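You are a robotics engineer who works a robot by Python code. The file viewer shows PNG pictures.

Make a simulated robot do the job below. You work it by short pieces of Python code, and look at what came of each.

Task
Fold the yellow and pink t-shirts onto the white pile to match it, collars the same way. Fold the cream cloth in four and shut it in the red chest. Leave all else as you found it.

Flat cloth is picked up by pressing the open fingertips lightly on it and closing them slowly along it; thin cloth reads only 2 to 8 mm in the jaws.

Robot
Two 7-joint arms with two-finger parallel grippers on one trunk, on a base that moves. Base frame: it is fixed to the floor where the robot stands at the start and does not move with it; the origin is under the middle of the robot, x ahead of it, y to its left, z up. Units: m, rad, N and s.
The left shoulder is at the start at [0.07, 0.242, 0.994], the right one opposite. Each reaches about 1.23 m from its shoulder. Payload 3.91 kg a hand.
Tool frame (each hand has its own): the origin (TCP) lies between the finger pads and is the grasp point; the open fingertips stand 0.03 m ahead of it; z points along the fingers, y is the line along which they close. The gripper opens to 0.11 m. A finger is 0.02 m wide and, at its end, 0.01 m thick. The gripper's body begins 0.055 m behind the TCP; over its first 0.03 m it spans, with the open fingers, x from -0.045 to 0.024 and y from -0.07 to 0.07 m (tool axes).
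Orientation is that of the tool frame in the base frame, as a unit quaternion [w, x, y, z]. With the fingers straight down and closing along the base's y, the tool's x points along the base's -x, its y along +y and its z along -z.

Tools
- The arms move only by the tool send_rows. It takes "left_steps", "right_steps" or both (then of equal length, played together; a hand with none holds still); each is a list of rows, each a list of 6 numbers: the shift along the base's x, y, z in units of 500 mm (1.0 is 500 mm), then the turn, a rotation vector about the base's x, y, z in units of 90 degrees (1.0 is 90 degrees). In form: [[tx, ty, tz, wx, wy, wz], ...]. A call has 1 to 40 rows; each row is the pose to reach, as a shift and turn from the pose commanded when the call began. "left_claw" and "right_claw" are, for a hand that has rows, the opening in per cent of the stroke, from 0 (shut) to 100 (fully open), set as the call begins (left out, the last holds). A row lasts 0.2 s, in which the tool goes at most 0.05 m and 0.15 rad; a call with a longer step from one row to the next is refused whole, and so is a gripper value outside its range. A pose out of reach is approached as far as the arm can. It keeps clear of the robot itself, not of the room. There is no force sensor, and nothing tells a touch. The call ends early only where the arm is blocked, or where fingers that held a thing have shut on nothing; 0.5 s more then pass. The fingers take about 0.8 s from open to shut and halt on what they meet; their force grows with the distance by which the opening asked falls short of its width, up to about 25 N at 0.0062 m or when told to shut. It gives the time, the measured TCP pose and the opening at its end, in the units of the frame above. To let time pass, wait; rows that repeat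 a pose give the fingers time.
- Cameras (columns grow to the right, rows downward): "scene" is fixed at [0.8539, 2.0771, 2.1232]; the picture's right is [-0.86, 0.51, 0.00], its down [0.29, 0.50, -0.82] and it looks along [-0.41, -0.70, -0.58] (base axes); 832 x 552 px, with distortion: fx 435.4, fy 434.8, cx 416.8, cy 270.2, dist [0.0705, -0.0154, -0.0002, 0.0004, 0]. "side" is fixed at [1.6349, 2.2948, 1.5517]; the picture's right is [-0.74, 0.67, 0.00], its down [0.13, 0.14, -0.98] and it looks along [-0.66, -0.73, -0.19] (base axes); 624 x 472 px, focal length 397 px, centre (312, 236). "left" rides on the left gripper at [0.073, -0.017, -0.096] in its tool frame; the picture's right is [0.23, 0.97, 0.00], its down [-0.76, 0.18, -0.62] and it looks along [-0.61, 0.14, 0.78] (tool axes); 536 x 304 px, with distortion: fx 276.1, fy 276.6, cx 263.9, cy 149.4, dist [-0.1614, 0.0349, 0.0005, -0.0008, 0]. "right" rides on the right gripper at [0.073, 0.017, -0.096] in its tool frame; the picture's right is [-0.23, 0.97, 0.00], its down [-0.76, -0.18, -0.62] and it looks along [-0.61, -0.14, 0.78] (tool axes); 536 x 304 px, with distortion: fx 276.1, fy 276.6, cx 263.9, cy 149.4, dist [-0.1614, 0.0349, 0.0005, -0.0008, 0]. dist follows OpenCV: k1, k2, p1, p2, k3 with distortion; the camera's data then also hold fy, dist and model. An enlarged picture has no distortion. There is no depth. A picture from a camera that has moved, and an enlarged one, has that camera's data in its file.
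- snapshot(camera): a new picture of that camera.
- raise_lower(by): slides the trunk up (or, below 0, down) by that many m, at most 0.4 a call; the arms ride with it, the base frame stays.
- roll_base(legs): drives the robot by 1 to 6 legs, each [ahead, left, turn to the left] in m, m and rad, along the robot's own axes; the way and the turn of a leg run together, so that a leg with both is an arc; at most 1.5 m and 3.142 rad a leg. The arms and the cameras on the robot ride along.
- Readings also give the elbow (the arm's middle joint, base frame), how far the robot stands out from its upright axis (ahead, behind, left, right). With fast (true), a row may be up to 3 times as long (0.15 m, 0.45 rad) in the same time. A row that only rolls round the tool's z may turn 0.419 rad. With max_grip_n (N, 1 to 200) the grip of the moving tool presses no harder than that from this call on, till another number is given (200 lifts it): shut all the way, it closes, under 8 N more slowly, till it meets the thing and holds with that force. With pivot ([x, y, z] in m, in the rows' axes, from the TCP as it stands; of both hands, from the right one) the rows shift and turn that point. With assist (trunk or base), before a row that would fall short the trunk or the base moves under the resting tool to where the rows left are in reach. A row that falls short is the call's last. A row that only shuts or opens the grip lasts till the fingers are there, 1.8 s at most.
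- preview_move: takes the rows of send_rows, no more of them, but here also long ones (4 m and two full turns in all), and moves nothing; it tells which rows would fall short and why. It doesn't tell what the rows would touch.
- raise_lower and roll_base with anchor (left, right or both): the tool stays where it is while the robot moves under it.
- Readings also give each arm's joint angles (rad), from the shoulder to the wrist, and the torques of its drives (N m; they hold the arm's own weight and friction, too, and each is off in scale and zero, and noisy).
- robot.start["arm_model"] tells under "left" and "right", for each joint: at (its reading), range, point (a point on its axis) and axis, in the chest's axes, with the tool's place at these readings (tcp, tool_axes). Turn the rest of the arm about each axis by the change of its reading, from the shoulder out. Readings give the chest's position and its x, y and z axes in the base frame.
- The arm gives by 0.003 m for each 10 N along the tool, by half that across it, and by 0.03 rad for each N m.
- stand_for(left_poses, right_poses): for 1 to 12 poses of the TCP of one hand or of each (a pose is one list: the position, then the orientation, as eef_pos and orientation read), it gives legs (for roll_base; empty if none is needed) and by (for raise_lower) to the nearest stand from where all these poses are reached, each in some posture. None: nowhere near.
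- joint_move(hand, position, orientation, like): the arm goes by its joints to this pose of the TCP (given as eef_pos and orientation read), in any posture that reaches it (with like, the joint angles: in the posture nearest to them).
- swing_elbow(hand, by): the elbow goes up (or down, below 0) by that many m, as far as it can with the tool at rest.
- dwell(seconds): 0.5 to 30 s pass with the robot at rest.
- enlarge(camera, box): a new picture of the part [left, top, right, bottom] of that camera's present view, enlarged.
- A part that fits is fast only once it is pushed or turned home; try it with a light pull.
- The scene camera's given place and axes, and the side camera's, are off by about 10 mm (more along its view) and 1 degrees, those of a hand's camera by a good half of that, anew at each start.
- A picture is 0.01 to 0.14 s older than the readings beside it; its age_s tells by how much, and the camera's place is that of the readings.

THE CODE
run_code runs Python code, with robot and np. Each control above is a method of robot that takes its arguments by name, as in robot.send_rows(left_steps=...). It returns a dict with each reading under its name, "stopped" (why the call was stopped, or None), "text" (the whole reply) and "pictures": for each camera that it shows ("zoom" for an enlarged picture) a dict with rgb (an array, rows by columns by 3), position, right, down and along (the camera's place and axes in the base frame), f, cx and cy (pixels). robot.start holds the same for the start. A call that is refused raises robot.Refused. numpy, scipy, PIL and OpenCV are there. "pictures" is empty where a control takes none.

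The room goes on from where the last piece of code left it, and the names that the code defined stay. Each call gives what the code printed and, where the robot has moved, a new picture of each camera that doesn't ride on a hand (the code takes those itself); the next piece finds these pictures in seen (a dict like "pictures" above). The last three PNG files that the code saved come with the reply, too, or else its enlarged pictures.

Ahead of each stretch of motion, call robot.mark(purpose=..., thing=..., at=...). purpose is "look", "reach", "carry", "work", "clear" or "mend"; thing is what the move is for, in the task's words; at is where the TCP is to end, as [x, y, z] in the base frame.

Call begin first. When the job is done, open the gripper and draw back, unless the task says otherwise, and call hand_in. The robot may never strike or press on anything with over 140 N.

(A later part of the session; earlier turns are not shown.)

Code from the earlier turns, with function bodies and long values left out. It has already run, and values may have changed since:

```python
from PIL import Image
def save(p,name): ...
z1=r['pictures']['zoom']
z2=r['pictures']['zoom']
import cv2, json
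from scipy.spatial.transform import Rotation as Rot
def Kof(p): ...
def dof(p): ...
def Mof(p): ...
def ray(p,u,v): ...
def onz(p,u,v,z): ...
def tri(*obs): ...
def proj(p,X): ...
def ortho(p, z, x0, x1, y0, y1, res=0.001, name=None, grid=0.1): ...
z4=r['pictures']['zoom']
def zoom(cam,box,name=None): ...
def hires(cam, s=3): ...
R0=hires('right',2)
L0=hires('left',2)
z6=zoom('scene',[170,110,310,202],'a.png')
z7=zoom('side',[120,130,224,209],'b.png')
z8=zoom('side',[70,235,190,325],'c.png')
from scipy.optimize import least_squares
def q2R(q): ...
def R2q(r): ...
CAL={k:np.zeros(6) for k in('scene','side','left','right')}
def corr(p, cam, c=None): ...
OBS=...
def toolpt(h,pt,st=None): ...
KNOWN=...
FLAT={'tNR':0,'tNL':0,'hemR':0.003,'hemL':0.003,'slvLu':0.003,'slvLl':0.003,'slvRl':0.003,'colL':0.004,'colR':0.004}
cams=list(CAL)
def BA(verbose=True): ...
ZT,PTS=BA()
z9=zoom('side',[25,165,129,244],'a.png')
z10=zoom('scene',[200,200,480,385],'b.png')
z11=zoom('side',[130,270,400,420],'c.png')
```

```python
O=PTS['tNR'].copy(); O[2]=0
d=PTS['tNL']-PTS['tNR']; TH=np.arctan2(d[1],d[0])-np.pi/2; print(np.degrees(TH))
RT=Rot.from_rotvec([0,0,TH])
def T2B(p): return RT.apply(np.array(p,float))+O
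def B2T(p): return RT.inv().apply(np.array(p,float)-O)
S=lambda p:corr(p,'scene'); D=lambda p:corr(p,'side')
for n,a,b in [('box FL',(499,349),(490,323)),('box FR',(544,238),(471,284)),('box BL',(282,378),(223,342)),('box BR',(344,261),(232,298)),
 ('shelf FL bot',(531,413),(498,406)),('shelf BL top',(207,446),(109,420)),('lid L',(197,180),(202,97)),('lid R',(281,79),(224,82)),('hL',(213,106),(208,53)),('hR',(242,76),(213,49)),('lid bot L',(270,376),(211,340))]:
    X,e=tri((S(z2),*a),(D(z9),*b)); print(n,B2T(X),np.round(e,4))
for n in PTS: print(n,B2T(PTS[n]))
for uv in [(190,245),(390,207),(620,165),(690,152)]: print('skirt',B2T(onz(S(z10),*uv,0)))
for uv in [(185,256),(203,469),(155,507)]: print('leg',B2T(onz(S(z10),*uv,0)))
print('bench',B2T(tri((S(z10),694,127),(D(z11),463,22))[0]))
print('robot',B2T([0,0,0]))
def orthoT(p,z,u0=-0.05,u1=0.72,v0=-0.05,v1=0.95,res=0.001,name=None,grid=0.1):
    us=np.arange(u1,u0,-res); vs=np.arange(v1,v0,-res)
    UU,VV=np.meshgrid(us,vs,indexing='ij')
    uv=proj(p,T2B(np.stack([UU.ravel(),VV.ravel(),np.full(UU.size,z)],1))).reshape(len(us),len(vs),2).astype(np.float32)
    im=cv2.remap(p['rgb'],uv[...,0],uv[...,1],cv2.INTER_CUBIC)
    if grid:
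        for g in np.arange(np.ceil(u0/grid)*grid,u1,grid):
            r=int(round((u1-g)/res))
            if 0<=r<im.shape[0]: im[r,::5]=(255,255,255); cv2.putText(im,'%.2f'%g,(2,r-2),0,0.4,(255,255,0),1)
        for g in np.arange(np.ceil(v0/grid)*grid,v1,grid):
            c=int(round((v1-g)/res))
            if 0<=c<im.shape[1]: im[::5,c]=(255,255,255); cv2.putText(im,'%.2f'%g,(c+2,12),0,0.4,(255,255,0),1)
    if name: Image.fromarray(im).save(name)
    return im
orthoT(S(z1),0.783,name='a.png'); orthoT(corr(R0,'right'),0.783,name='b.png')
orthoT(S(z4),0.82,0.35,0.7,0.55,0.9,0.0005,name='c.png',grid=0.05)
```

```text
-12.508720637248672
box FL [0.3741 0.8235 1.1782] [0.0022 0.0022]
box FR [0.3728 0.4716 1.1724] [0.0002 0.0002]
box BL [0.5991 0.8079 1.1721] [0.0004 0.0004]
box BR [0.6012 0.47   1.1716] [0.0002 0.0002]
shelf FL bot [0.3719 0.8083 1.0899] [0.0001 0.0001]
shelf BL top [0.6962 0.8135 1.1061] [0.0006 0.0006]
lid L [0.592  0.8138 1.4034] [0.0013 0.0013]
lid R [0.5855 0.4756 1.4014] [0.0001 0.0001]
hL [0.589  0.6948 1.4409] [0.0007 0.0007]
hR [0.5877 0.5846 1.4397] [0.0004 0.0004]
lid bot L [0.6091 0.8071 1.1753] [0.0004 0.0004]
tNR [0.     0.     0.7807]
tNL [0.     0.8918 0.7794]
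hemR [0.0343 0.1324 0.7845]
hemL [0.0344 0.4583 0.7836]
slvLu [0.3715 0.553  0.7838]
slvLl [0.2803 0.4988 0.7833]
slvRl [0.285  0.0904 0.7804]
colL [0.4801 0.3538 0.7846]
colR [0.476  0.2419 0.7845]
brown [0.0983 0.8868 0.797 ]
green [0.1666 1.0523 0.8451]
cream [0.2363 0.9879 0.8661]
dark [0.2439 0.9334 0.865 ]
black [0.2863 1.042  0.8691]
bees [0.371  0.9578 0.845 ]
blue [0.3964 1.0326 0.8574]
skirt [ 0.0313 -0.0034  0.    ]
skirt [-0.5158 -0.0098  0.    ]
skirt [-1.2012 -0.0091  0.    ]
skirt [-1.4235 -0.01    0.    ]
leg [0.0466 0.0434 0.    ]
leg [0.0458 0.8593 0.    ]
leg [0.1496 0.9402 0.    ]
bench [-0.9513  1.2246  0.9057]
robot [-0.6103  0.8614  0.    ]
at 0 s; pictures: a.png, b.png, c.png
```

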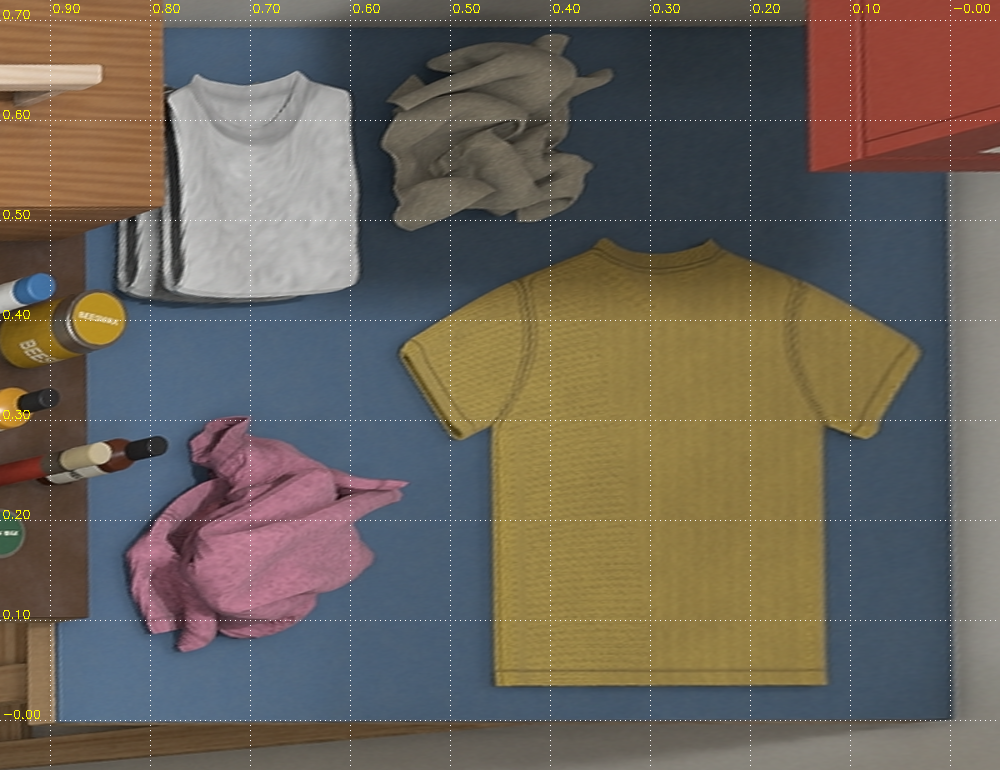

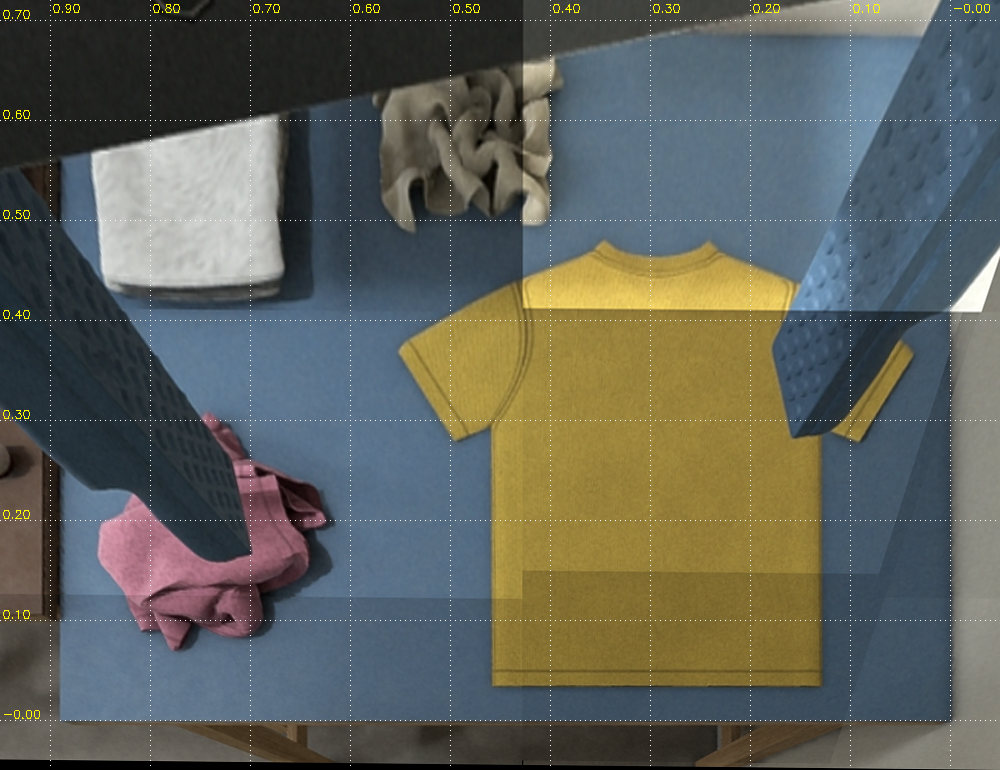

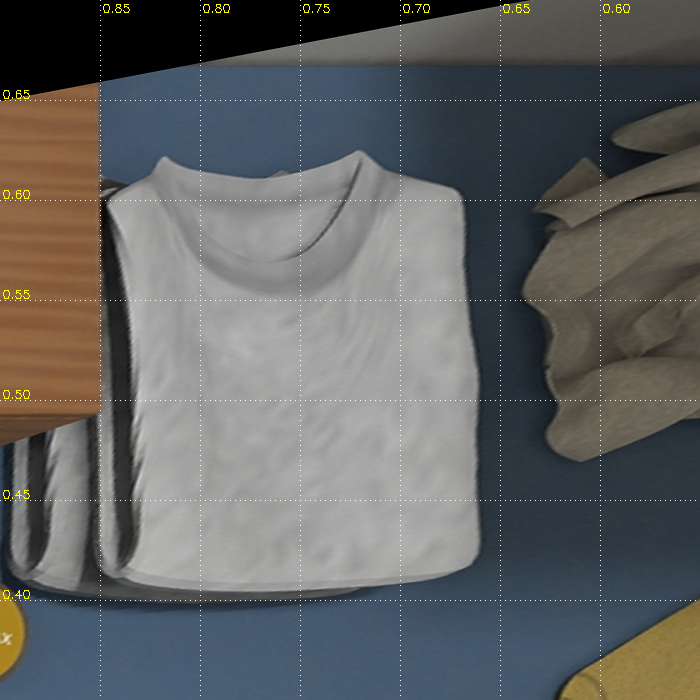

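```python
AM=robot.start['arm_model']
def _rot(a,t):
    K=np.array([[0,-a[2],a[1]],[a[2],0,-a[0]],[-a[1],a[0],0]]); return np.eye(3)+np.sin(t)*K+(1-np.cos(t))*K@K
ARM={h:dict(at=np.array(AM[h]['at']),P=np.array(AM[h]['point']),A=np.array([np.array(a)/np.linalg.norm(a) for a in AM[h]['axis']]),tcp=np.array(AM[h]['tcp']),TA=np.array(AM[h]['tool_axes']).T,rng=np.array(AM[h]['range'])) for h in('left','right')}
def fk(h,q,ch):
    # ch=(pos,R) of chest; gives tcp, R, joint points, axes in the frame of ch
    m=ARM[h]; R=ch[1].copy(); t=ch[0].copy(); pts=[];axs=[]
    for i in range(7):
        pts.append(R@m['P'][i]+t); axs.append(R@m['A'][i])
        Ri=_rot(m['A'][i],q[i]-m['at'][i]); t=t+R@(m['P'][i]-Ri@m['P'][i]); R=R@Ri
    return R@m['tcp']+t,R@m['TA'],np.array(pts),np.array(axs)
def chestT(st):
    return B2T(st['chest position']), RT.inv().as_matrix()@np.array(st['chest axes']).T
def chest_at(u,v,hd,dz=0): 
    return np.array([u,v,0.993+dz]),Rot.from_rotvec([0,0,np.radians(hd)]).as_matrix()
def jac(p,pts,axs): return np.vstack([np.cross(axs,p-pts).T,axs.T])
def ik(h,p,R,ch,q0,it=60,elbow=None,we=0.0):
    q=np.array(q0,float); rg=ARM[h]['rng']
    for _ in range(it):
        pp,RR,pts,axs=fk(h,q,ch)
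        e=np.concatenate([p-pp,0.3*Rot.from_matrix(R@RR.T).as_rotvec()])
        J=jac(pp,pts,axs); J[3:]*=0.3
        dq=J.T@np.linalg.solve(J@J.T+1e-5*np.eye(6),e)
        if elbow is not None:
            n=np.linalg.svd(J)[2][-1]; Je=np.cross(axs[:3],pts[3]-pts[:3]).T@n[:3]
            dq+=n*np.clip(Je@(elbow-pts[3])/(Je@Je+0.02),-0.1,0.1)
        elif np.linalg.norm(e)<2e-4: break
        m=np.abs(dq).max(); dq*=min(1,0.3/max(m,1e-9))
        q=np.clip(q+dq,rg[:,0]+0.02,rg[:,1]-0.02)
    pp,RR,pts,axs=fk(h,q,ch)
    return q,np.linalg.norm(p-pp)+0.3*Rot.from_matrix(R@RR.T).magnitude(),pts
ST=robot.start
for h in('left','right'):
    p,R_,pts,axs=fk(h,ST[h+'_joint angles'],chestT(ST)); print(p,B2T(ST[h+'_eef_pos']),pts[3],B2T(ST[h+'_elbow']))
    print(np.linalg.norm(pts[3]-pts[1]),np.linalg.norm(pts[5]-pts[3]),np.linalg.norm(p-pts[5]))
    p,R_,pts,axs=fk(h,np.zeros(7),(np.zeros(3),np.eye(3))); print(p,R_,pts,axs)
r=robot.preview_move(right_steps=[[0.1,0,-0.8,0,0,0]]); print(r)
```

```text
[0.0015 1.032  1.4284] [0.01   1.0297 1.4244] [-0.4075  1.2829  1.4736] [-0.4079  1.2832  1.474 ]
0.5421153291699691 0.5005559549084914 0.1900130512477046
[ 0.0716  0.2419 -1.2297] [[-1.      0.      0.0054]
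 [-0.0001  1.     -0.003 ]
 [-0.0054 -0.003  -1.    ]] [[ 0.0647  0.159   0.0006]
 [ 0.0647  0.2456  0.0004]
 [ 0.0656  0.2451 -0.1619]
 [ 0.1048  0.2439 -0.5403]
 [ 0.0686  0.2434 -0.7002]
 [ 0.0705  0.2424 -1.0396]
 [ 0.0708  0.2423 -1.0946]] [[ 0.     -1.      0.0031]
 [ 1.      0.0001  0.0054]
 [-0.0054  0.003   1.    ]
 [ 0.     -1.      0.003 ]
 [-0.0054  0.003   1.    ]
 [ 0.     -1.      0.003 ]
 [-0.0054  0.003   1.    ]]
[-0.0584  0.4284  1.3534] [-0.0502  0.4255  1.3489] [-0.4758  0.2305  1.3491] [-0.4755  0.2306  1.349 ]
0.5421670635052189 0.5006338431498231 0.19001720863527619
[ 0.0715 -0.2433 -1.2283] [[-1.      0.      0.0056]
 [-0.      1.     -0.0032]
 [-0.0056 -0.0032 -1.    ]] [[ 0.0647 -0.1528  0.0015]
 [ 0.0647 -0.2394  0.0018]
 [ 0.0655 -0.2399 -0.1605]
 [ 0.1047 -0.2411 -0.5389]
 [ 0.0686 -0.2416 -0.6988]
 [ 0.0705 -0.2427 -1.0383]
 [ 0.0708 -0.2429 -1.0933]] [[ 0.     -1.      0.0031]
 [-1.      0.     -0.0054]
 [ 0.0054 -0.0031 -1.    ]
 [-0.0001 -1.      0.0031]
 [ 0.0055 -0.0032 -1.    ]
 [ 0.     -1.      0.0032]
 [ 0.0056 -0.0032 -1.    ]]
{'stopped': None, 'text': 'every row is in reach', 'every row is in reach': '', 'pictures': {}}
at 0 s; pictures: scene, side
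```

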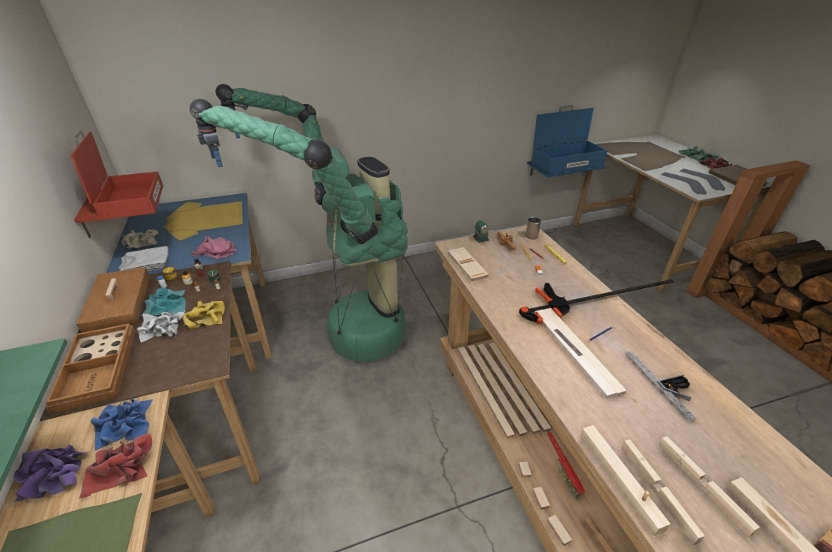

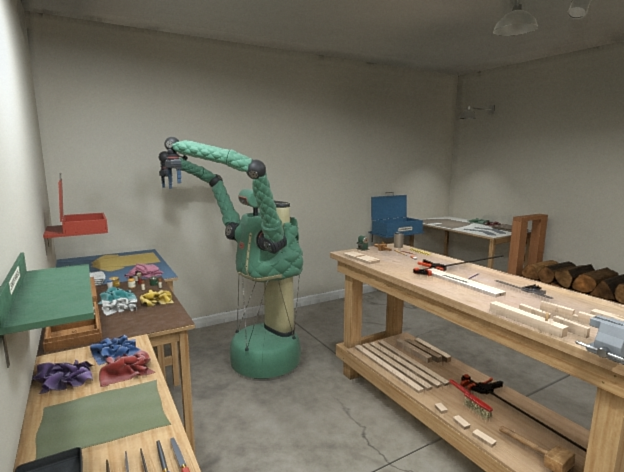

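```python
from scipy.spatial.transform import Slerp
R_DOWN=np.array([[-1,0,0],[0,1,0],[0,0,-1.]])
def rv(ax,deg): return Rot.from_rotvec(np.radians(deg)*np.array(ax,float)/np.linalg.norm(ax)).as_matrix()
U_,V_,Z_=np.eye(3)
def ori(yaw=0,pitch=0,roll=0):
    # down; pitch>0: fingers lean to tool -x (forward when yaw=0); roll>0: fingers lean to tool +y; then yaw about z
    return rv(Z_,yaw)@rv(U_,roll)@rv(V_,-pitch)@R_DOWN
def tp(tip,R): return (np.array(tip,float)-0.03*R[:,2],R)   # pose from fingertip centre
ZT=0.780
BOX={'table':([0,0,0.75],[0.70,0.892,ZT]),'rwall':([-3,-1,0],[3,-0.008,3]),'bwall':([0.695,-1,0],[2,3,3]),
 'shelf':([0.37,0.468,1.088],[0.70,0.815,1.175]),'lid':([0.58,0.468,1.17],[0.615,0.815,1.445]),
 'brown':([0.095,0.887,0.76],[0.70,1.8,0.798]),'bottles':([0.13,0.915,0.79],[0.42,1.2,0.875]),'wbox':([0.45,0.89,0.79],[0.70,1.3,0.91]),
 'bench':([-1.7,1.2,0],[-0.95,3,1.0])}
def spheres(h,q,ch,w=0.04):
    p,R,pts,_=fk(h,q,ch); S=[]
    for t in np.linspace(0,1,7): S.append((*(pts[1]+t*(pts[3]-pts[1])),0.075))
    for t in np.linspace(0.12,0.92,9): S.append((*(pts[3]+t*(pts[5]-pts[3])),0.066-0.022*t))
    S.append((*pts[5],0.048))
    return np.vstack([np.array(S),handsph(h,p,R,w)])
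def handsph(h,p,R,w=0.04):
    L=[(0,0,-0.14,0.04),(0,0,-0.12,0.04),(0.073,-0.017 if h=='left' else 0.017,-0.105,0.021),(0.05,0,-0.125,0.015)]
    yy=max(0.05,w/2+0.005)
    for y in(-yy,-yy/2,0,yy/2,yy):
        for x in(-0.02,0.012): L.append((x,y,-0.068,0.013))
        for x in(-0.015,0.01): L.append((x,y*0.8,-0.098,0.016))
    for y in(-0.02,0.02):
        for z in(-0.07,-0.10): L.append((-0.036,y,z,0.015))
    for s in(-1,1):
        for z in(-0.045,-0.025): L.append((0,s*(w/2+0.008),z,0.011))
    L=np.array(L); return np.hstack([p+L[:,:3]@R.T,L[:,3:]])
def envclear(S,skip=()):
    out={}
    for n,(a,b) in BOX.items():
        if n in skip: continue
        d=np.linalg.norm(np.maximum(np.maximum(np.array(a)-S[:,:3],S[:,:3]-np.array(b)),0),axis=1)-S[:,3]; out[n]=d.min()
    return out
def selfclear(A,B): return (np.linalg.norm(A[:,None,:3]-B[None,:,:3],axis=2)-A[:,None,3]-B[None,:,3]).min()
def trunkclear(Sp,ch):
    c=(Sp[4:,:3]-ch[0])@ch[1]; a=np.array([-0.15,-0.1,-0.35]);b=np.array([0.06,0.1,0.2])
    return (np.linalg.norm(np.maximum(np.maximum(a-c,c-b),0),axis=1)-0.1-Sp[4:,3]).min()
def simpath(h,poses,q0,ch):
    qs=[];q=np.array(q0,float);err=0
    for p,R in poses:
        q,e,_=ik(h,p,R,ch,q,it=25); qs.append(q); err=max(err,e)
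    return np.array(qs),err
def lerp(a,b,n,end=True):
    s=Slerp([0,1],Rot.from_matrix([a[1],b[1]])); ts=np.arange(1,n+1)/n
    return [(a[0]+t*(b[0]-a[0]),s(t).as_matrix()) for t in ts]
def chain(keys,step=0.04,ang=0.14):
    out=[keys[0]]
    for a,b in zip(keys,keys[1:]):
        n=int(max(1,np.ceil(np.linalg.norm(a[0]-b[0])/step),np.ceil(Rot.from_matrix(b[1]@a[1].T).magnitude()/ang))); out+=lerp(a,b,n)
    return out
def seeds(h,p,R,ch,swivels=(20,45,70,100,130,155)):
    # swivel 0: elbow down, 90: out, 180: up
    s=1 if h=='left' else -1
    sh=fk(h,np.zeros(7),ch)[2][1]; w=p-0.19*R[:,2]; d=w-sh; Ld=np.linalg.norm(d); n=d/Ld
    a=(0.542**2-0.5**2+Ld**2)/(2*Ld); r=np.sqrt(max(0.542**2-a*a,1e-4))
    dn=-Z_+n*n[2]; dn/=np.linalg.norm(dn); out=np.cross(n,dn)*s
    res=[]
    for sw in swivels:
        el=sh+a*n+r*(np.cos(np.radians(sw))*dn+np.sin(np.radians(sw))*out)
        found=[]
        for q0 in ([0.6,0.5,-0.4,1.3],[1.5,1.0,-1.5,1.3],[2.3,0.5,-2.2,1.3],[0.3,1.9,-0.2,1.3]):
          for w5,w6,w7 in((0,-1.2,0),(0,1.2,2.5),(0,1.2,-2.5),(1.5,-1.2,0),(-1.5,-1.2,0),(1.5,1.2,0),(-1.5,1.2,0)):
            qq=np.array(q0+[w5,w6,w7]); 
            if h=='right': qq[2]*=-1
            q,e,pts=ik(h,p,R,ch,qq,it=30,elbow=el)
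            if e<2e-3 and np.linalg.norm(pts[3]-el)<0.06 and all(np.abs(q-f).max()>0.3 for f in found): found.append(q)
        res+=[(sw,q) for q in found]
    return res
def margin(h,qs):
    rg=ARM[h]['rng']; m=np.minimum(np.array(qs)-rg[:,0],rg[:,1]-np.array(qs)); return m.min(),int(np.argmin(m.min(0)))+1
zc=ZT+0.003
KL=[tp([0.339,0.503,zc],ori(32,15)),tp([0.335,0.38,zc+0.09],ori(16,15,15)),tp([0.335,0.28,zc+0.02],ori(0,15,40)),tp([0.335,0.2,zc+0.08],ori(-16,15,15)),tp([0.336,0.09,zc],ori(-32,18)),tp([0.335,0.21,zc+0.09],ori(-16,15,-15)),tp([0.335,0.32,zc+0.02],ori(0,15,-40))]
KR=[tp([0.05,0.432,zc],ori(0,8)),tp([0.05,0.38,zc+0.04],ori(0,8,20)),tp([0.05,0.345,zc+0.015],ori(0,8,45)),tp([0.05,0.25,zc+0.08],ori(0,8,15)),tp([0.05,0.156,zc],ori(0,8)),tp([0.05,0.21,zc+0.04],ori(0,8,-20)),tp([0.05,0.25,zc+0.015],ori(0,8,-45))]
import time;t0=time.time()
for stand in [(-0.45,0.55,-15,0.2),(-0.45,0.55,-15,0.35),(-0.45,0.55,-15,0.0)]:
    ch=chest_at(*stand); print(stand)
    for h,K in(('left',KL),('right',KR)):
        for sw,q in seeds(h,*K[0],ch,(20,50,90,130)):
            qs,e=simpath(h,chain(K,0.06,0.3),q,ch)
            cl=[envclear(spheres(h,x,ch),skip=('table',)) for x in qs]; mn={k:min(c[k] for c in cl) for k in cl[0]}; k=min(mn,key=mn.get)
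            print(' ',h,sw,np.round(q,2),'err %.3f'%e,'marg %.2f j%d'%margin(h,qs),k,'%.3f'%mn[k],'trunk %.2f'%min(trunkclear(spheres(h,x,ch),ch) for x in qs))
print(time.time()-t0)
```

```text
(-0.45, 0.55, -15, 0.2)
  left 50 [ 0.74  0.49 -0.84  1.79  0.62 -1.94  1.63] err 0.003 marg 0.02 j6 bottles -0.023 trunk 0.20
  left 50 [ 0.74  0.49 -0.84  1.79 -2.52  1.94 -1.51] err 0.003 marg 0.02 j6 bottles -0.023 trunk 0.20
  left 90 [ 1.33  0.66 -1.64  1.79  1.1  -1.51  1.99] err 0.000 marg 0.10 j6 shelf 0.047 trunk 0.20
  left 90 [ 1.33  0.66 -1.64  1.79 -2.04  1.51 -1.15] err 0.000 marg 0.10 j6 shelf 0.047 trunk 0.20
  left 130 [ 1.88  0.43 -2.41  1.79  1.47 -0.97  2.16] err 0.000 marg 0.16 j3 shelf 0.046 trunk 0.19
  left 130 [ 1.88  0.43 -2.41  1.79 -1.67  0.97 -0.98] err 0.000 marg 0.16 j3 shelf 0.046 trunk 0.19
  right 50 [ 0.67  0.45 -1.09  2.23  0.76 -1.94  1.11] err 0.007 marg 0.02 j6 rwall -0.075 trunk 0.18
  right 50 [ 0.67  0.45 -1.09  2.23 -2.38  1.94 -2.03] err 0.007 marg 0.02 j6 rwall -0.075 trunk 0.18
  right 90 [ 1.22  0.55 -1.66  2.23  1.04 -1.52  1.45] err 0.001 marg 0.02 j6 rwall -0.075 trunk 0.24
  right 90 [ 1.35  0.53 -1.79  2.23 -2.07  1.42 -1.64] err 0.000 marg 0.02 j6 rwall -0.075 trunk 0.24
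  right 130 [ 1.91  0.23 -2.37  2.23 -1.93  0.83 -1.35] err 0.000 marg 0.02 j3 rwall -0.075 trunk 0.22
  right 130 [ 1.91  0.24 -2.37  2.23  1.21 -0.83  1.79] err 0.000 marg 0.02 j3 rwall -0.075 trunk 0.22
(-0.45, 0.55, -15, 0.35)
  left 20 [ 0.39  0.18 -0.44  1.63  0.07 -1.83  1.21] err 0.046 marg 0.02 j6 rwall 0.049 trunk 0.08
  left 50 [ 0.62  0.47 -0.89  1.63  0.5  -1.72  1.6 ] err 0.004 marg 0.02 j6 rwall 0.049 trunk 0.14
  left 50 [ 0.62  0.47 -0.89  1.63 -2.65  1.72 -1.55] err 0.004 marg 0.02 j6 rwall 0.049 trunk 0.14
  left 90 [ 1.16  0.61 -1.68  1.63  0.95 -1.37  1.99] err 0.000 marg 0.23 j6 shelf 0.048 trunk 0.18
  left 90 [ 1.16  0.61 -1.68  1.63 -2.19  1.37 -1.16] err 0.000 marg 0.23 j6 shelf 0.048 trunk 0.18
  left 130 [ 1.65  0.38 -2.42  1.63  1.31 -0.89  2.23] err 0.000 marg 0.12 j3 shelf 0.042 trunk 0.18
  left 130 [ 1.65  0.38 -2.42  1.63 -1.83  0.89 -0.91] err 0.000 marg 0.12 j3 shelf 0.042 trunk 0.18
  right 20 [ 0.15  0.24 -0.75  2.07  0.23 -1.89  0.58] err 0.041 marg 0.02 j6 rwall -0.057 trunk 0.05
  right 50 [ 0.53  0.49 -1.19  2.07  0.57 -1.7   1.02] err 0.045 marg 0.02 j6 rwall -0.075 trunk 0.17
  right 50 [ 0.53  0.49 -1.19  2.07 -2.57  1.7  -2.12] err 0.039 marg 0.02 j6 rwall -0.075 trunk 0.17
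  right 90 [ 1.19  0.5  -1.91  2.07 -2.28  1.29 -1.66] err 0.000 marg 0.17 j6 rwall -0.075 trunk 0.25
  right 90 [ 1.19  0.5  -1.91  2.07  0.87 -1.29  1.48] err 0.000 marg 0.17 j6 rwall -0.075 trunk 0.25
  right 130 [ 1.62  0.23 -2.41  2.07 -2.17  0.86 -1.3 ] err 0.060 marg 0.02 j3 rwall -0.075 trunk 0.23
  right 130 [ 1.67  0.16 -2.47  2.07  0.97 -0.79  1.91] err 0.103 marg 0.02 j3 rwall -0.075 trunk 0.23
(-0.45, 0.55, -15, 0.0)
  left 90 [ 1.57  0.69 -1.57  1.86  1.33 -1.68  1.97] err 0.000 marg 0.02 j6 bottles -0.025 trunk 0.21
  left 90 [ 1.57  0.69 -1.57  1.86 -1.81  1.68 -1.17] err 0.000 marg 0.02 j6 bottles -0.025 trunk 0.21
  left 130 [ 2.16  0.48 -2.36  1.86  1.73 -1.1   2.  ] err 0.000 marg 0.20 j3 rwall 0.049 trunk 0.17
  left 130 [ 2.16  0.48 -2.36  1.86 -1.41  1.1  -1.14] err 0.000 marg 0.20 j3 rwall 0.049 trunk 0.17
  right 90 [ 1.57  0.55 -1.56  2.32 -1.7   1.57 -1.63] err 0.000 marg 0.02 j6 rwall -0.075 trunk 0.24
  right 90 [ 1.57  0.55 -1.56  2.32  1.44 -1.57  1.51] err 0.000 marg 0.02 j6 rwall -0.075 trunk 0.24
  right 130 [ 2.22  0.36 -2.19  2.32 -1.46  0.91 -1.63] err 0.000 marg 0.16 j4 rwall -0.075 trunk 0.19
  right 130 [ 2.22  0.36 -2.19  2.32  1.68 -0.91  1.51] err 0.000 marg 0.16 j4 rwall -0.075 trunk 0.19
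8.927239418029785
at 0 s; pictures: none, as the robot has not moved
```

```python
def report(h,qs,e,ch,skip=('table',)):
    Ss=[spheres(h,x,ch) for x in qs]
    cl=[envclear(s,skip=skip) for s in Ss]; mn={k:min(c[k] for c in cl) for k in cl[0]}; ks=sorted(mn,key=mn.get)[:2]
    el=np.array([fk(h,x,ch)[2][3] for x in qs])
    return 'err %.3f '%e+'marg %.2f j%d '%margin(h,qs)+' '.join('%s %.3f'%(k,mn[k]) for k in ks)+' trunk %.2f'%min(trunkclear(s,ch) for s in Ss)+' elbow v %.2f..%.2f z %.2f..%.2f'%(el[:,1].min(),el[:,1].max(),el[:,2].min(),el[:,2].max())
for stand in [(-0.52,0.78,-40,0.15),(-0.55,0.74,-30,0.1),(-0.52,0.80,-40,0.0)]:
    ch=chest_at(*stand); print(stand)
    for h,K in(('left',KL),('right',KR)):
        for sw,q in seeds(h,*K[0],ch,(90,110,130,145)):
            if q[5]<0: continue
            qs,e=simpath(h,chain(K,0.06,0.3),q,ch)
            print(' ',h,sw,np.round(q,2),report(h,qs,e,ch))
        q0=ST[h+'_joint angles']; p,R_,_,_=fk(h,q0,ch)
        qs,e=simpath(h,chain([(p,R_),K[0]],0.06,0.3),q0,ch); print('  from now',np.round(qs[-1],2),report(h,qs,e,ch))
```

```text
(-0.52, 0.78, -40, 0.15)
  left 90 [ 1.36  0.83 -1.56  1.63 -1.95  1.57 -1.06] err 0.000 marg 0.08 j6 shelf 0.046 rwall 0.049 trunk 0.22 elbow v 0.59..0.96 z 1.01..1.12
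  left 110 [ 1.7   0.77 -2.06  1.63 -1.72  1.32 -0.99] err 0.000 marg 0.22 j6 shelf 0.043 rwall 0.049 trunk 0.22 elbow v 0.58..0.93 z 1.10..1.22
  left 130 [ 1.95  0.61 -2.46  1.63 -1.5   1.06 -0.98] err 0.000 marg 0.10 j3 shelf 0.047 rwall 0.049 trunk 0.21 elbow v 0.56..0.88 z 1.14..1.30
  from now [ 1.99  0.57 -2.55  1.63 -1.44  0.99 -0.99] err 0.000 marg 0.02 j3 shelf 0.055 lid 0.277 trunk 0.12 elbow v 0.85..0.92 z 1.31..1.62
  right 90 [ 1.42  0.39 -1.68  1.89 -1.86  1.36 -2.31] err 0.000 marg 0.09 j7 rwall -0.025 shelf 0.315 trunk 0.25 elbow v 0.04..0.10 z 0.97..1.13
  right 110 [ 1.7   0.32 -2.    1.89 -1.69  1.07 -2.25] err 0.002 marg 0.02 j7 rwall -0.025 shelf 0.315 trunk 0.24 elbow v 0.04..0.13 z 1.04..1.22
  from now [-1.13  2.55  0.99  1.98 -1.64  0.9  -2.16] err 0.335 marg 0.02 j1 rwall 0.000 shelf 0.387 trunk 0.19 elbow v 0.07..0.30 z 1.33..1.56
(-0.55, 0.74, -30, 0.1)
  left 90 [ 1.45  0.65 -1.59  1.52 -1.9   1.59 -1.18] err 0.000 marg 0.11 j6 bottles 0.031 rwall 0.049 trunk 0.19 elbow v 0.56..0.96 z 0.98..1.10
  left 110 [ 1.73  0.6  -2.01  1.52 -1.66  1.34 -1.13] err 0.000 marg 0.20 j6 rwall 0.049 shelf 0.055 trunk 0.19 elbow v 0.55..0.93 z 1.06..1.19
  left 130 [ 1.95  0.47 -2.39  1.52 -1.41  1.09 -1.14] err 0.000 marg 0.15 j3 rwall 0.049 shelf 0.055 trunk 0.19 elbow v 0.55..0.88 z 1.08..1.26
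  from now [ 2.03  0.38 -2.55  1.52 -1.28  0.97 -1.17] err 0.000 marg 0.02 j3 shelf 0.060 lid 0.286 trunk 0.12 elbow v 0.84..0.94 z 1.29..1.57
  right 90 [ 1.46  0.51 -1.63  1.96 -1.81  1.41 -2.2 ] err 0.000 marg 0.19 j6 rwall -0.075 shelf 0.315 trunk 0.27 elbow v -0.01..0.06 z 0.95..1.09
  right 110 [ 1.77  0.44 -1.99  1.96 -1.64  1.12 -2.15] err 0.000 marg 0.11 j7 rwall -0.075 shelf 0.315 trunk 0.25 elbow v -0.01..0.10 z 1.05..1.23
  right 130 [ 2.01  0.3  -2.28  1.96 -1.47  0.83 -2.16] err 0.000 marg 0.02 j7 rwall -0.072 shelf 0.315 trunk 0.21 elbow v -0.01..0.18 z 1.10..1.31
  from now [-1.13  2.55  1.    1.99 -1.58  0.96 -2.12] err 0.211 marg 0.02 j1 rwall -0.021 shelf 0.342 trunk 0.19 elbow v 0.05..0.19 z 1.28..1.51
(-0.52, 0.8, -40, 0.0)
  left 90 [ 1.57  0.81 -1.58  1.63 -1.8   1.7  -1.08] err 0.003 marg 0.02 j6 bottles 0.023 rwall 0.049 trunk 0.22 elbow v 0.59..0.97 z 0.97..1.07
  left 110 [ 1.9   0.75 -2.06  1.63 -1.57  1.44 -1.05] err 0.000 marg 0.11 j6 shelf 0.048 rwall 0.049 trunk 0.21 elbow v 0.59..0.95 z 1.03..1.15
  left 130 [ 2.14  0.59 -2.46  1.63 -1.33  1.18 -1.08] err 0.000 marg 0.10 j3 rwall 0.049 shelf 0.054 trunk 0.20 elbow v 0.58..0.91 z 1.06..1.23
  from now [ 2.19  0.54 -2.55  1.63 -1.26  1.11 -1.1 ] err 0.000 marg 0.02 j3 shelf 0.065 bottles 0.236 trunk 0.12 elbow v 0.89..0.94 z 1.24..1.47
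  right 90 [ 1.57  0.43 -1.56  1.92 -1.66  1.48 -2.35] err 0.000 marg 0.14 j7 rwall -0.012 shelf 0.315 trunk 0.26 elbow v 0.06..0.10 z 0.89..1.06
  right 110 [ 1.87  0.38 -1.9   1.92 -1.48  1.18 -2.35] err 0.000 marg 0.07 j7 rwall -0.009 shelf 0.315 trunk 0.23 elbow v 0.06..0.15 z 0.98..1.19
  right 130 [ 2.12  0.26 -2.19  1.92 -1.25  0.89 -2.42] err 0.001 marg 0.02 j7 rwall -0.008 shelf 0.315 trunk 0.20 elbow v 0.06..0.20 z 1.02..1.26
  from now [-1.13  2.55  1.17  1.96 -1.44  1.11 -2.33] err 0.215 marg 0.02 j1 rwall 0.023 shelf 0.376 trunk 0.19 elbow v 0.09..0.32 z 1.18..1.42
at 0 s; pictures: none, as the robot has not moved
```

```python
KR=[tp([0.05,0.432,zc],ori(0,15)),tp([0.05,0.38,zc+0.04],ori(0,20,20)),tp([0.05,0.345,zc+0.015],ori(0,25,40)),tp([0.05,0.25,zc+0.08],ori(0,20,15)),tp([0.05,0.156,zc],ori(0,15)),tp([0.05,0.21,zc+0.04],ori(0,20,-20)),tp([0.05,0.25,zc+0.015],ori(0,25,-40))]
for stand in [(-0.5,0.62,-25,0.42),(-0.55,0.6,-30,0.35),(-0.45,0.66,-35,0.45),(-0.5,0.52,-15,0.42)]:
    ch=chest_at(*stand); print(stand)
    for h,K,sws in(('left',KL,(50,80,110)),('right',KR,(5,20,35))):
        for sw,q in seeds(h,*K[0],ch,sws):
            qs,e=simpath(h,chain(K,0.06,0.3),q,ch)
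            print(' ',h,sw,np.round(q,2),report(h,qs,e,ch))
```

```text
(-0.5, 0.62, -25, 0.42)
  left 50 [ 0.58  0.48 -0.8   1.45  0.46 -1.6   1.61] err 0.000 marg 0.14 j6 rwall 0.049 shelf 0.063 trunk 0.14 elbow v 0.54..0.89 z 0.98..1.13
  left 50 [ 0.58  0.48 -0.8   1.45 -2.68  1.6  -1.54] err 0.000 marg 0.11 j5 rwall 0.049 shelf 0.063 trunk 0.14 elbow v 0.54..0.89 z 0.98..1.13
  left 80 [ 0.93  0.63 -1.4   1.45  0.82 -1.38  1.89] err 0.000 marg 0.29 j6 rwall 0.049 shelf 0.057 trunk 0.16 elbow v 0.54..0.92 z 1.09..1.20
  left 80 [ 0.93  0.63 -1.4   1.45 -2.32  1.38 -1.25] err 0.000 marg 0.29 j6 rwall 0.049 shelf 0.057 trunk 0.16 elbow v 0.54..0.92 z 1.09..1.20
  left 110 [ 1.24  0.61 -1.89  1.45  1.06 -1.16  2.06] err 0.000 marg 0.31 j2 rwall 0.049 shelf 0.050 trunk 0.17 elbow v 0.53..0.89 z 1.19..1.29
  left 110 [ 1.33  0.58 -2.03  1.45 -2.01  1.08 -1.04] err 0.000 marg 0.29 j2 shelf 0.048 rwall 0.049 trunk 0.17 elbow v 0.52..0.88 z 1.21..1.33
  right 5 [ 0.06  0.04 -0.6   1.86  0.03 -1.63  0.17] err 0.000 marg 0.36 j6 rwall 0.101 shelf 0.342 trunk -0.03 elbow v 0.19..0.35 z 0.87..0.91
  right 20 [ 0.18  0.19 -0.78  1.86  0.18 -1.6   0.39] err 0.000 marg 0.40 j6 rwall 0.034 shelf 0.342 trunk 0.04 elbow v 0.10..0.25 z 0.89..0.95
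  right 35 [ 0.35  0.32 -0.99  1.86  0.33 -1.55  0.6 ] err 0.000 marg 0.38 j6 rwall -0.047 shelf 0.342 trunk 0.10 elbow v 0.02..0.16 z 0.93..1.01
  right 35 [ 0.35  0.32 -0.99  1.86 -2.81  1.55 -2.54] err 0.014 marg 0.02 j5 rwall -0.075 shelf 0.342 trunk 0.10 elbow v -0.04..0.16 z 0.93..1.19
(-0.55, 0.6, -30, 0.35)
  left 50 [ 0.56  0.58 -0.65  1.51  0.51 -1.68  1.54] err 0.000 marg 0.06 j6 rwall 0.049 shelf 0.063 trunk 0.17 elbow v 0.56..0.88 z 0.93..1.07
  left 50 [ 0.56  0.58 -0.65  1.51 -2.64  1.68 -1.6 ] err 0.000 marg 0.06 j6 rwall 0.049 shelf 0.063 trunk 0.17 elbow v 0.56..0.88 z 0.93..1.07
  left 80 [ 0.92  0.78 -1.27  1.51  0.88 -1.44  1.83] err 0.000 marg 0.20 j6 rwall 0.049 shelf 0.062 trunk 0.20 elbow v 0.56..0.92 z 1.05..1.16
  left 80 [ 0.92  0.78 -1.27  1.51 -2.27  1.44 -1.31] err 0.000 marg 0.20 j6 rwall 0.049 shelf 0.062 trunk 0.20 elbow v 0.56..0.92 z 1.05..1.16
  left 110 [ 1.26  0.79 -1.79  1.51  1.1  -1.22  1.98] err 0.000 marg 0.34 j6 rwall 0.049 shelf 0.054 trunk 0.21 elbow v 0.55..0.90 z 1.15..1.25
  left 110 [ 1.4   0.76 -2.01  1.51 -1.95  1.12 -1.12] err 0.000 marg 0.40 j6 rwall 0.049 shelf 0.053 trunk 0.21 elbow v 0.53..0.88 z 1.19..1.30
  right 5 [ 0.19 -0.07 -0.69  1.8   0.03 -1.74  0.18] err 0.000 marg 0.23 j6 rwall 0.101 shelf 0.342 trunk -0.05 elbow v 0.19..0.36 z 0.81..0.85
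  right 20 [ 0.33  0.07 -0.86  1.8   0.22 -1.71  0.39] err 0.000 marg 0.29 j6 rwall 0.037 shelf 0.342 trunk 0.02 elbow v 0.10..0.25 z 0.82..0.88
  right 35 [ 0.49  0.19 -1.05  1.8   0.39 -1.65  0.6 ] err 0.000 marg 0.29 j6 rwall -0.044 shelf 0.342 trunk 0.09 elbow v 0.02..0.16 z 0.86..0.94
  right 35 [ 0.49  0.19 -1.05  1.8  -2.75  1.65 -2.54] err 0.003 marg 0.02 j5 rwall -0.075 shelf 0.342 trunk 0.09 elbow v -0.02..0.16 z 0.86..1.10
(-0.45, 0.66, -35, 0.45)
  left 50 [ 0.4   0.57 -0.68  1.57  0.42 -1.61  1.72] err 0.000 marg 0.08 j6 rwall 0.049 shelf 0.063 trunk 0.15 elbow v 0.58..0.92 z 1.00..1.11
  left 50 [ 0.4   0.57 -0.68  1.57 -2.72  1.61 -1.42] err 0.000 marg 0.08 j6 rwall 0.049 shelf 0.063 trunk 0.15 elbow v 0.58..0.92 z 1.00..1.11
  left 80 [ 0.78  0.76 -1.3   1.57  0.76 -1.4   2.04] err 0.000 marg 0.22 j6 shelf 0.045 rwall 0.049 trunk 0.18 elbow v 0.57..0.94 z 1.11..1.20
  left 80 [ 0.78  0.76 -1.3   1.57 -2.38  1.4  -1.11] err 0.000 marg 0.22 j6 shelf 0.045 rwall 0.049 trunk 0.18 elbow v 0.57..0.94 z 1.11..1.20
  left 110 [ 1.26  0.73 -2.02  1.57  1.04 -1.1   2.28] err 0.000 marg 0.42 j6 shelf 0.031 rwall 0.049 trunk 0.20 elbow v 0.54..0.89 z 1.22..1.34
  left 110 [ 1.26  0.73 -2.02  1.57 -2.1   1.1  -0.86] err 0.000 marg 0.26 j5 shelf 0.031 rwall 0.049 trunk 0.20 elbow v 0.54..0.89 z 1.22..1.34
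  right 5 [ 0.03  0.05 -0.68  1.83  0.05 -1.57  0.08] err 0.000 marg 0.39 j6 rwall 0.101 shelf 0.342 trunk -0.03 elbow v 0.24..0.39 z 0.90..0.94
  right 20 [ 0.17  0.2  -0.87  1.83  0.19 -1.54  0.29] err 0.000 marg 0.47 j6 rwall 0.087 shelf 0.342 trunk 0.03 elbow v 0.15..0.29 z 0.92..0.98
  right 35 [ 0.34  0.31 -1.08  1.83  0.33 -1.48  0.5 ] err 0.000 marg 0.50 j6 rwall 0.008 shelf 0.342 trunk 0.09 elbow v 0.08..0.20 z 0.96..1.03
  right 35 [ 0.34  0.31 -1.08  1.83 -2.81  1.48 -2.64] err 0.020 marg 0.02 j5 rwall -0.072 shelf 0.342 trunk 0.09 elbow v -0.01..0.20 z 0.96..1.24
(-0.5, 0.52, -15, 0.42)
  left 50 [ 0.6   0.45 -0.86  1.45  0.46 -1.57  1.49] err 0.000 marg 0.15 j6 rwall 0.049 shelf 0.063 trunk 0.13 elbow v 0.54..0.86 z 0.98..1.11
  left 50 [ 0.6   0.45 -0.86  1.45 -2.68  1.57 -1.65] err 0.000 marg 0.08 j5 rwall 0.049 shelf 0.063 trunk 0.13 elbow v 0.54..0.86 z 0.98..1.11
  left 80 [ 0.95  0.58 -1.44  1.45  0.81 -1.35  1.78] err 0.000 marg 0.29 j6 rwall 0.049 shelf 0.062 trunk 0.16 elbow v 0.55..0.90 z 1.09..1.20
  left 80 [ 0.95  0.58 -1.44  1.45 -2.33  1.35 -1.36] err 0.000 marg 0.29 j6 rwall 0.049 shelf 0.062 trunk 0.16 elbow v 0.55..0.90 z 1.09..1.20
  left 110 [ 1.33  0.52 -2.05  1.45  1.12 -1.06  2.  ] err 0.000 marg 0.27 j2 rwall 0.049 shelf 0.053 trunk 0.17 elbow v 0.51..0.86 z 1.21..1.33
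  left 110 [ 1.33  0.52 -2.05  1.45 -2.02  1.06 -1.14] err 0.000 marg 0.27 j2 rwall 0.049 shelf 0.053 trunk 0.17 elbow v 0.51..0.86 z 1.21..1.33
  right 5 [ 0.03  0.06 -0.63  1.9  -0.03 -1.65  0.37] err 0.000 marg 0.34 j6 rwall 0.011 shelf 0.342 trunk -0.02 elbow v 0.08..0.25 z 0.87..0.91
  right 20 [ 0.16  0.21 -0.81  1.9   0.13 -1.63  0.59] err 0.000 marg 0.25 j6 rwall -0.075 shelf 0.342 trunk 0.04 elbow v -0.02..0.16 z 0.89..0.96
  right 35 [ 0.33  0.34 -1.02  1.9   0.28 -1.59  0.81] err 0.000 marg 0.21 j6 rwall -0.075 shelf 0.342 trunk 0.10 elbow v -0.10..0.08 z 0.93..1.02
at 0 s; pictures: none, as the robot has not moved
```

```python
STAND=(-0.47,0.72,-36,0.40)
ch=chest_at(*STAND)
RDY={'left':tp([0.28,0.48,0.94],ori(32,15)),'right':tp([0.02,0.43,0.93],ori(0,15))}
QR={}
for h,K,sw in(('left',KL,95),('right',KR,25)):
    q=[q for s,q in seeds(h,*RDY[h],ch,(sw,)) if q[5]<0][0]; QR[h]=q
    qs,e=simpath(h,chain([RDY[h]]+K,0.06,0.3),q,ch); print(h,np.round(q,2),report(h,qs,e,ch))
c0=chestT(ST); c1=(c0[0]+[0,0,0.4],c0[1])
for h in('left','right'):
    q0=np.array(ST[h+'_joint angles']); qs=[q0+t*(QR[h]-q0) for t in np.linspace(0,1,21)]
    print(h,report(h,qs,0,c1,skip=()))
    P=np.array([fk(h,q,c1)[0] for q in qs]); d=(P[-1]-P[0])/np.linalg.norm(P[-1]-P[0]); print(P[::4],np.linalg.norm(np.cross(P-P[0],d),axis=1).max())
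for t in np.linspace(0,1,6):
    c=chest_at(-0.61+t*(STAND[0]+0.61),0.861+t*(STAND[1]-0.861),12.5+t*(STAND[2]-12.5),0.4)
    print([ (h,min(envclear(spheres(h,QR[h],c)).items(),key=lambda x:x[1])) for h in QR])
```

```text
left [ 1.23  0.78 -1.6   1.8   1.07 -1.54  2.26] err 0.000 marg 0.30 j6 shelf 0.039 rwall 0.049 trunk 0.18 elbow v 0.56..0.94 z 1.14..1.26
right [ 0.33  0.22 -0.77  2.1   0.37 -1.9   0.31] err 0.000 marg 0.11 j6 rwall 0.101 shelf 0.331 trunk 0.06 elbow v 0.19..0.31 z 0.88..0.95
left err 0.000 marg 0.21 j6 bottles 0.117 brown 0.181 trunk 0.12 elbow v 1.28..1.54 z 1.26..1.87
[[0.0015 1.032  1.8284]
 [0.1291 0.9491 1.7061]
 [0.2482 0.9526 1.6167]
 [0.3357 1.0563 1.4396]
 [0.2826 1.1791 1.1739]
 [0.0682 1.2565 0.9658]] 0.31377473452777943
right err 0.000 marg 0.09 j6 rwall 0.051 shelf 0.086 trunk 0.07 elbow v 0.12..0.59 z 0.90..1.75
[[-0.0584  0.4284  1.7534]
 [ 0.1037  0.4596  1.5822]
 [ 0.233   0.5072  1.4321]
 [ 0.29    0.6013  1.2083]
 [ 0.1837  0.8116  0.9935]
 [-0.0702  1.0295  0.9562]] 0.4024820926478039
[('left', ('bottles', np.float64(0.12140898997874004))), ('right', ('bottles', np.float64(0.2046460174926316)))]
[('left', ('bottles', np.float64(0.10708844741420266))), ('right', ('bottles', np.float64(0.17027777684231657)))]
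[('left', ('bottles', np.float64(0.10708844741420266))), ('right', ('table', np.float64(0.19212523983311158)))]
[('left', ('shelf', np.float64(0.07471731620607446))), ('right', ('table', np.float64(0.1921252398331118)))]
[('left', ('shelf', np.float64(0.05989747020142827))), ('right', ('table', np.float64(0.1921252398331118)))]
[('left', ('shelf', np.float64(0.0640690171012126))), ('right', ('table', np.float64(0.19212523983311203)))]
at 0 s; pictures: none, as the robot has not moved
```

```python
def poseB(p,R): return T2B(p),R2q(RT*Rot.from_matrix(R))
def meas(h,st=None):
    st=st or ST; return B2T(st[h+'_eef_pos']),(RT.inv()*q2R(st[h+'_orientation'])).as_matrix()
def tipof(pose): return pose[0]+0.03*pose[1][:,2]
def show(st=None):
    st=st or ST
    print('t',st['clock'],'stopped',st['stopped'])
    for h in('left','right'):
        m=meas(h,st); print(' ',h,'tip',tipof(m),'z',np.round(m[1][:,2],2),'w',st[h+'_grip_width'],'elbow',np.round(B2T(st[h+'_elbow']),2),'q',st[h+'_joint angles'])
RDY['right']=tp([0.03,0.43,0.93],ori(0,20))
QR['right']=[q for s,q in seeds('right',*RDY['right'],ch,(25,)) if q[5]<0][0]
robot.mark(purpose='reach',thing='yellow t-shirt',at=list(T2B([0.339,0.503,0.81])))
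ST=robot.raise_lower(by=0.4); show()
for h in('left','right'):
    p,R_,_,_=fk(h,QR[h],chestT(ST)); P,Q=poseB(p,R_)
    try:
        ST=robot.joint_move(hand=h,position=list(P),orientation=list(Q),like=list(QR[h])); show()
    except robot.Refused as e: print(h,e)
print(ST['text'])
```

```text
t 5.3 stopped None
  left tip [0.0106 1.0296 1.793 ] z [-0.  0. -1.] w 0.11 elbow [-0.41  1.28  1.87] q [2.756, 0.293, -2.162, 1.33, -0.494, 1.794, -2.335]
  right tip [-0.0492  0.4255  1.7182] z [-0. -0. -1.] w 0.11 elbow [-0.48  0.23  1.75] q [0.311, 2.288, 0.209, 1.74, -0.749, 1.913, -2.861]
t 14.9 stopped None
  left tip [0.0716 1.263  0.9373] z [ 0.04  0.26 -0.96] w 0.11 elbow [-0.3   1.54  1.25] q [1.196, 0.789, -1.538, 1.817, 1.047, -1.578, 2.253]
  right tip [-0.0498  0.4255  1.7191] z [-0. -0. -1.] w 0.11 elbow [-0.48  0.23  1.75] q [0.318, 2.285, 0.206, 1.74, -0.752, 1.918, -2.862]
right it found no way there; nothing moved
clock: 14.9
left_eef_pos: [0.75, 0.237, 0.9662]
left_orientation: [0.108, -0.555, 0.821, 0.077]
left_grip_width: 0.11
left_joint angles: [1.196, 0.789, -1.538, 1.817, 1.047, -1.578, 2.253]
left_joint torques: [47.95, 3.46, 26.18, 4.63, -0.16, -0.14, 0.2]
left_elbow: [0.45, 0.6, 1.246]
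right_eef_pos: [0.4529, -0.5469, 1.7491]
right_orientation: [-0.002, 0.0, 1.0, -0.001]
right_grip_width: 0.11
right_joint angles: [0.318, 2.285, 0.206, 1.74, -0.752, 1.918, -2.862]
right_joint torques: [6.37, 35.98, 13.63, -8.63, 0.29, -0.41, 0.0]
right_elbow: [-0.008, -0.646, 1.747]
trunk travel left (down, up): [-0.839, 0.101]
robot x, y, heading: [-0.0008, 0.0035, 0.001]
stands out: [0.82, 0.27, 0.68, 0.74]
chest position: [0.0091, -0.0019, 1.3932]
chest axes: [[1.0, 0.0001, -0.0065], [0.0, 1.0, 0.0014], [0.0065, -0.0014, 1.0]]
at 15 s; pictures: scene, side
```

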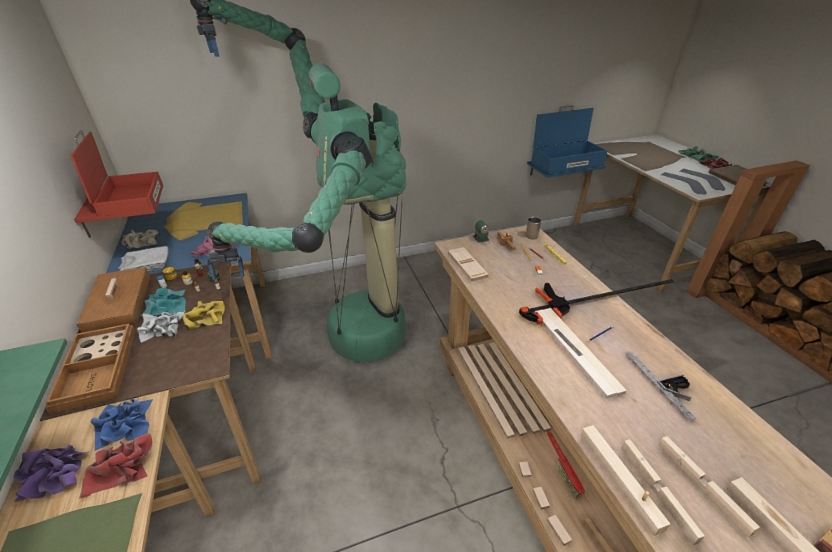

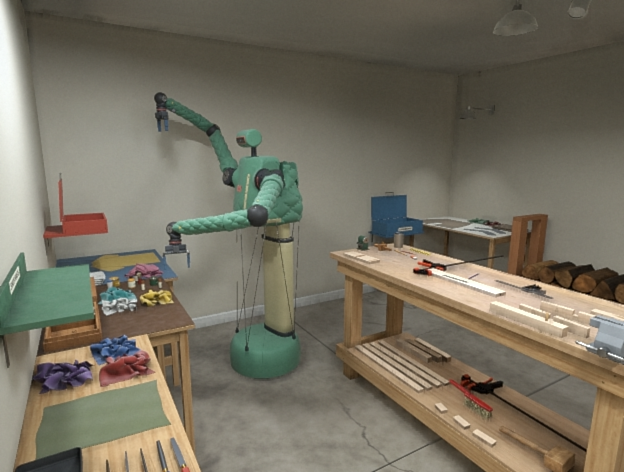

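```python
c1=chestT(ST); h='right'; q0=np.array(ST[h+'_joint angles'])
def dev(qa,qb):
    qs=[qa+t*(qb-qa) for t in np.linspace(0,1,15)]
    P=np.array([fk(h,q,c1)[0] for q in qs]); d=(P[-1]-P[0])/np.linalg.norm(P[-1]-P[0])
    return round(np.linalg.norm(np.cross(P-P[0],d),axis=1).max(),3),report(h,qs,0,c1,skip=())
print(QR[h])
for t in (0.55,0.6,0.65):
    qm=q0+t*(QR[h]-q0); print(t,qm,fk(h,qm,c1)[0],dev(q0,qm),dev(qm,QR[h]))
```

```text
[ 0.3122  0.2343 -0.7724  2.1129  0.3417 -1.804   0.3055]
0.55 [ 0.3148  1.1571 -0.3321  1.9451 -0.1505 -0.1291 -1.1199] [0.2823 0.5797 1.2711] (np.float64(0.053), 'err 0.000 marg 0.09 j6 rwall 0.053 shelf 0.110 trunk 0.23 elbow v 0.12..0.23 z 1.19..1.75') (np.float64(0.135), 'err 0.000 marg 0.20 j6 shelf 0.092 bottles 0.097 trunk 0.07 elbow v 0.19..0.58 z 0.90..1.19')
0.6 [ 0.3145  1.0546 -0.381   1.9638 -0.0958 -0.3152 -0.9615] [0.2849 0.6133 1.2113] (np.float64(0.076), 'err 0.000 marg 0.09 j6 rwall 0.053 shelf 0.090 trunk 0.23 elbow v 0.12..0.23 z 1.14..1.75') (np.float64(0.111), 'err 0.000 marg 0.20 j6 shelf 0.090 bottles 0.094 trunk 0.07 elbow v 0.21..0.58 z 0.90..1.14')
0.65 [ 0.3142  0.952  -0.43    1.9824 -0.0411 -0.5013 -0.8031] [0.2773 0.6547 1.1513] (np.float64(0.104), 'err 0.000 marg 0.09 j6 rwall 0.053 shelf 0.090 trunk 0.23 elbow v 0.12..0.25 z 1.09..1.75') (np.float64(0.088), 'err 0.000 marg 0.20 j6 bottles 0.095 shelf 0.104 trunk 0.07 elbow v 0.25..0.58 z 0.90..1.09')
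at 15 s; pictures: none, as the robot has not moved
```

```python
qm=np.array([0.15,1.0,-0.45,2.1,0.0,-0.7,-0.7]); print(fk(h,qm,c1)[0],dev(q0,qm),dev(qm,QR[h]))
robot.mark(purpose='reach',thing='yellow t-shirt',at=list(T2B([0.05,0.432,0.81])))
if dev(q0,qm)[0]<0.17 and dev(qm,QR[h])[0]<0.17:
  for q in (qm,QR[h]):
    p,R_,_,_=fk(h,q,chestT(ST)); P,Q=poseB(p,R_)
    try:
        ST=robot.joint_move(hand=h,position=list(P),orientation=list(Q),like=list(q)); show()
    except robot.Refused as e: print(h,e); break
```

```text
[0.1935 0.6499 1.052 ] (np.float64(0.131), 'err 0.000 marg 0.09 j6 rwall 0.054 shelf 0.135 trunk 0.23 elbow v 0.12..0.23 z 1.10..1.75') (np.float64(0.072), 'err 0.000 marg 0.20 j6 bottles 0.102 brown 0.140 trunk 0.07 elbow v 0.22..0.58 z 0.90..1.10')
t 21.1 stopped None
  left tip [0.0721 1.2634 0.9366] z [ 0.04  0.26 -0.97] w 0.11 elbow [-0.3   1.55  1.25] q [1.196, 0.791, -1.536, 1.819, 1.045, -1.578, 2.253]
  right tip [0.2205 0.6585 1.0434] z [ 0.9   0.29 -0.31] w 0.11 elbow [-0.32  0.22  1.1 ] q [0.148, 1.012, -0.45, 2.119, -0.017, -0.71, -0.682]
t 24.5 stopped None
  left tip [0.0715 1.2654 0.936 ] z [ 0.04  0.26 -0.97] w 0.11 elbow [-0.3   1.55  1.25] q [1.196, 0.791, -1.536, 1.822, 1.045, -1.58, 2.257]
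  right tip [-0.0547  1.0447  0.9259] z [ 0.22  0.26 -0.94] w 0.11 elbow [-0.14  0.5   1.  ] q [0.634, 0.454, -1.127, 2.126, 0.588, -1.632, 0.672]
at 25 s; pictures: scene, side
```

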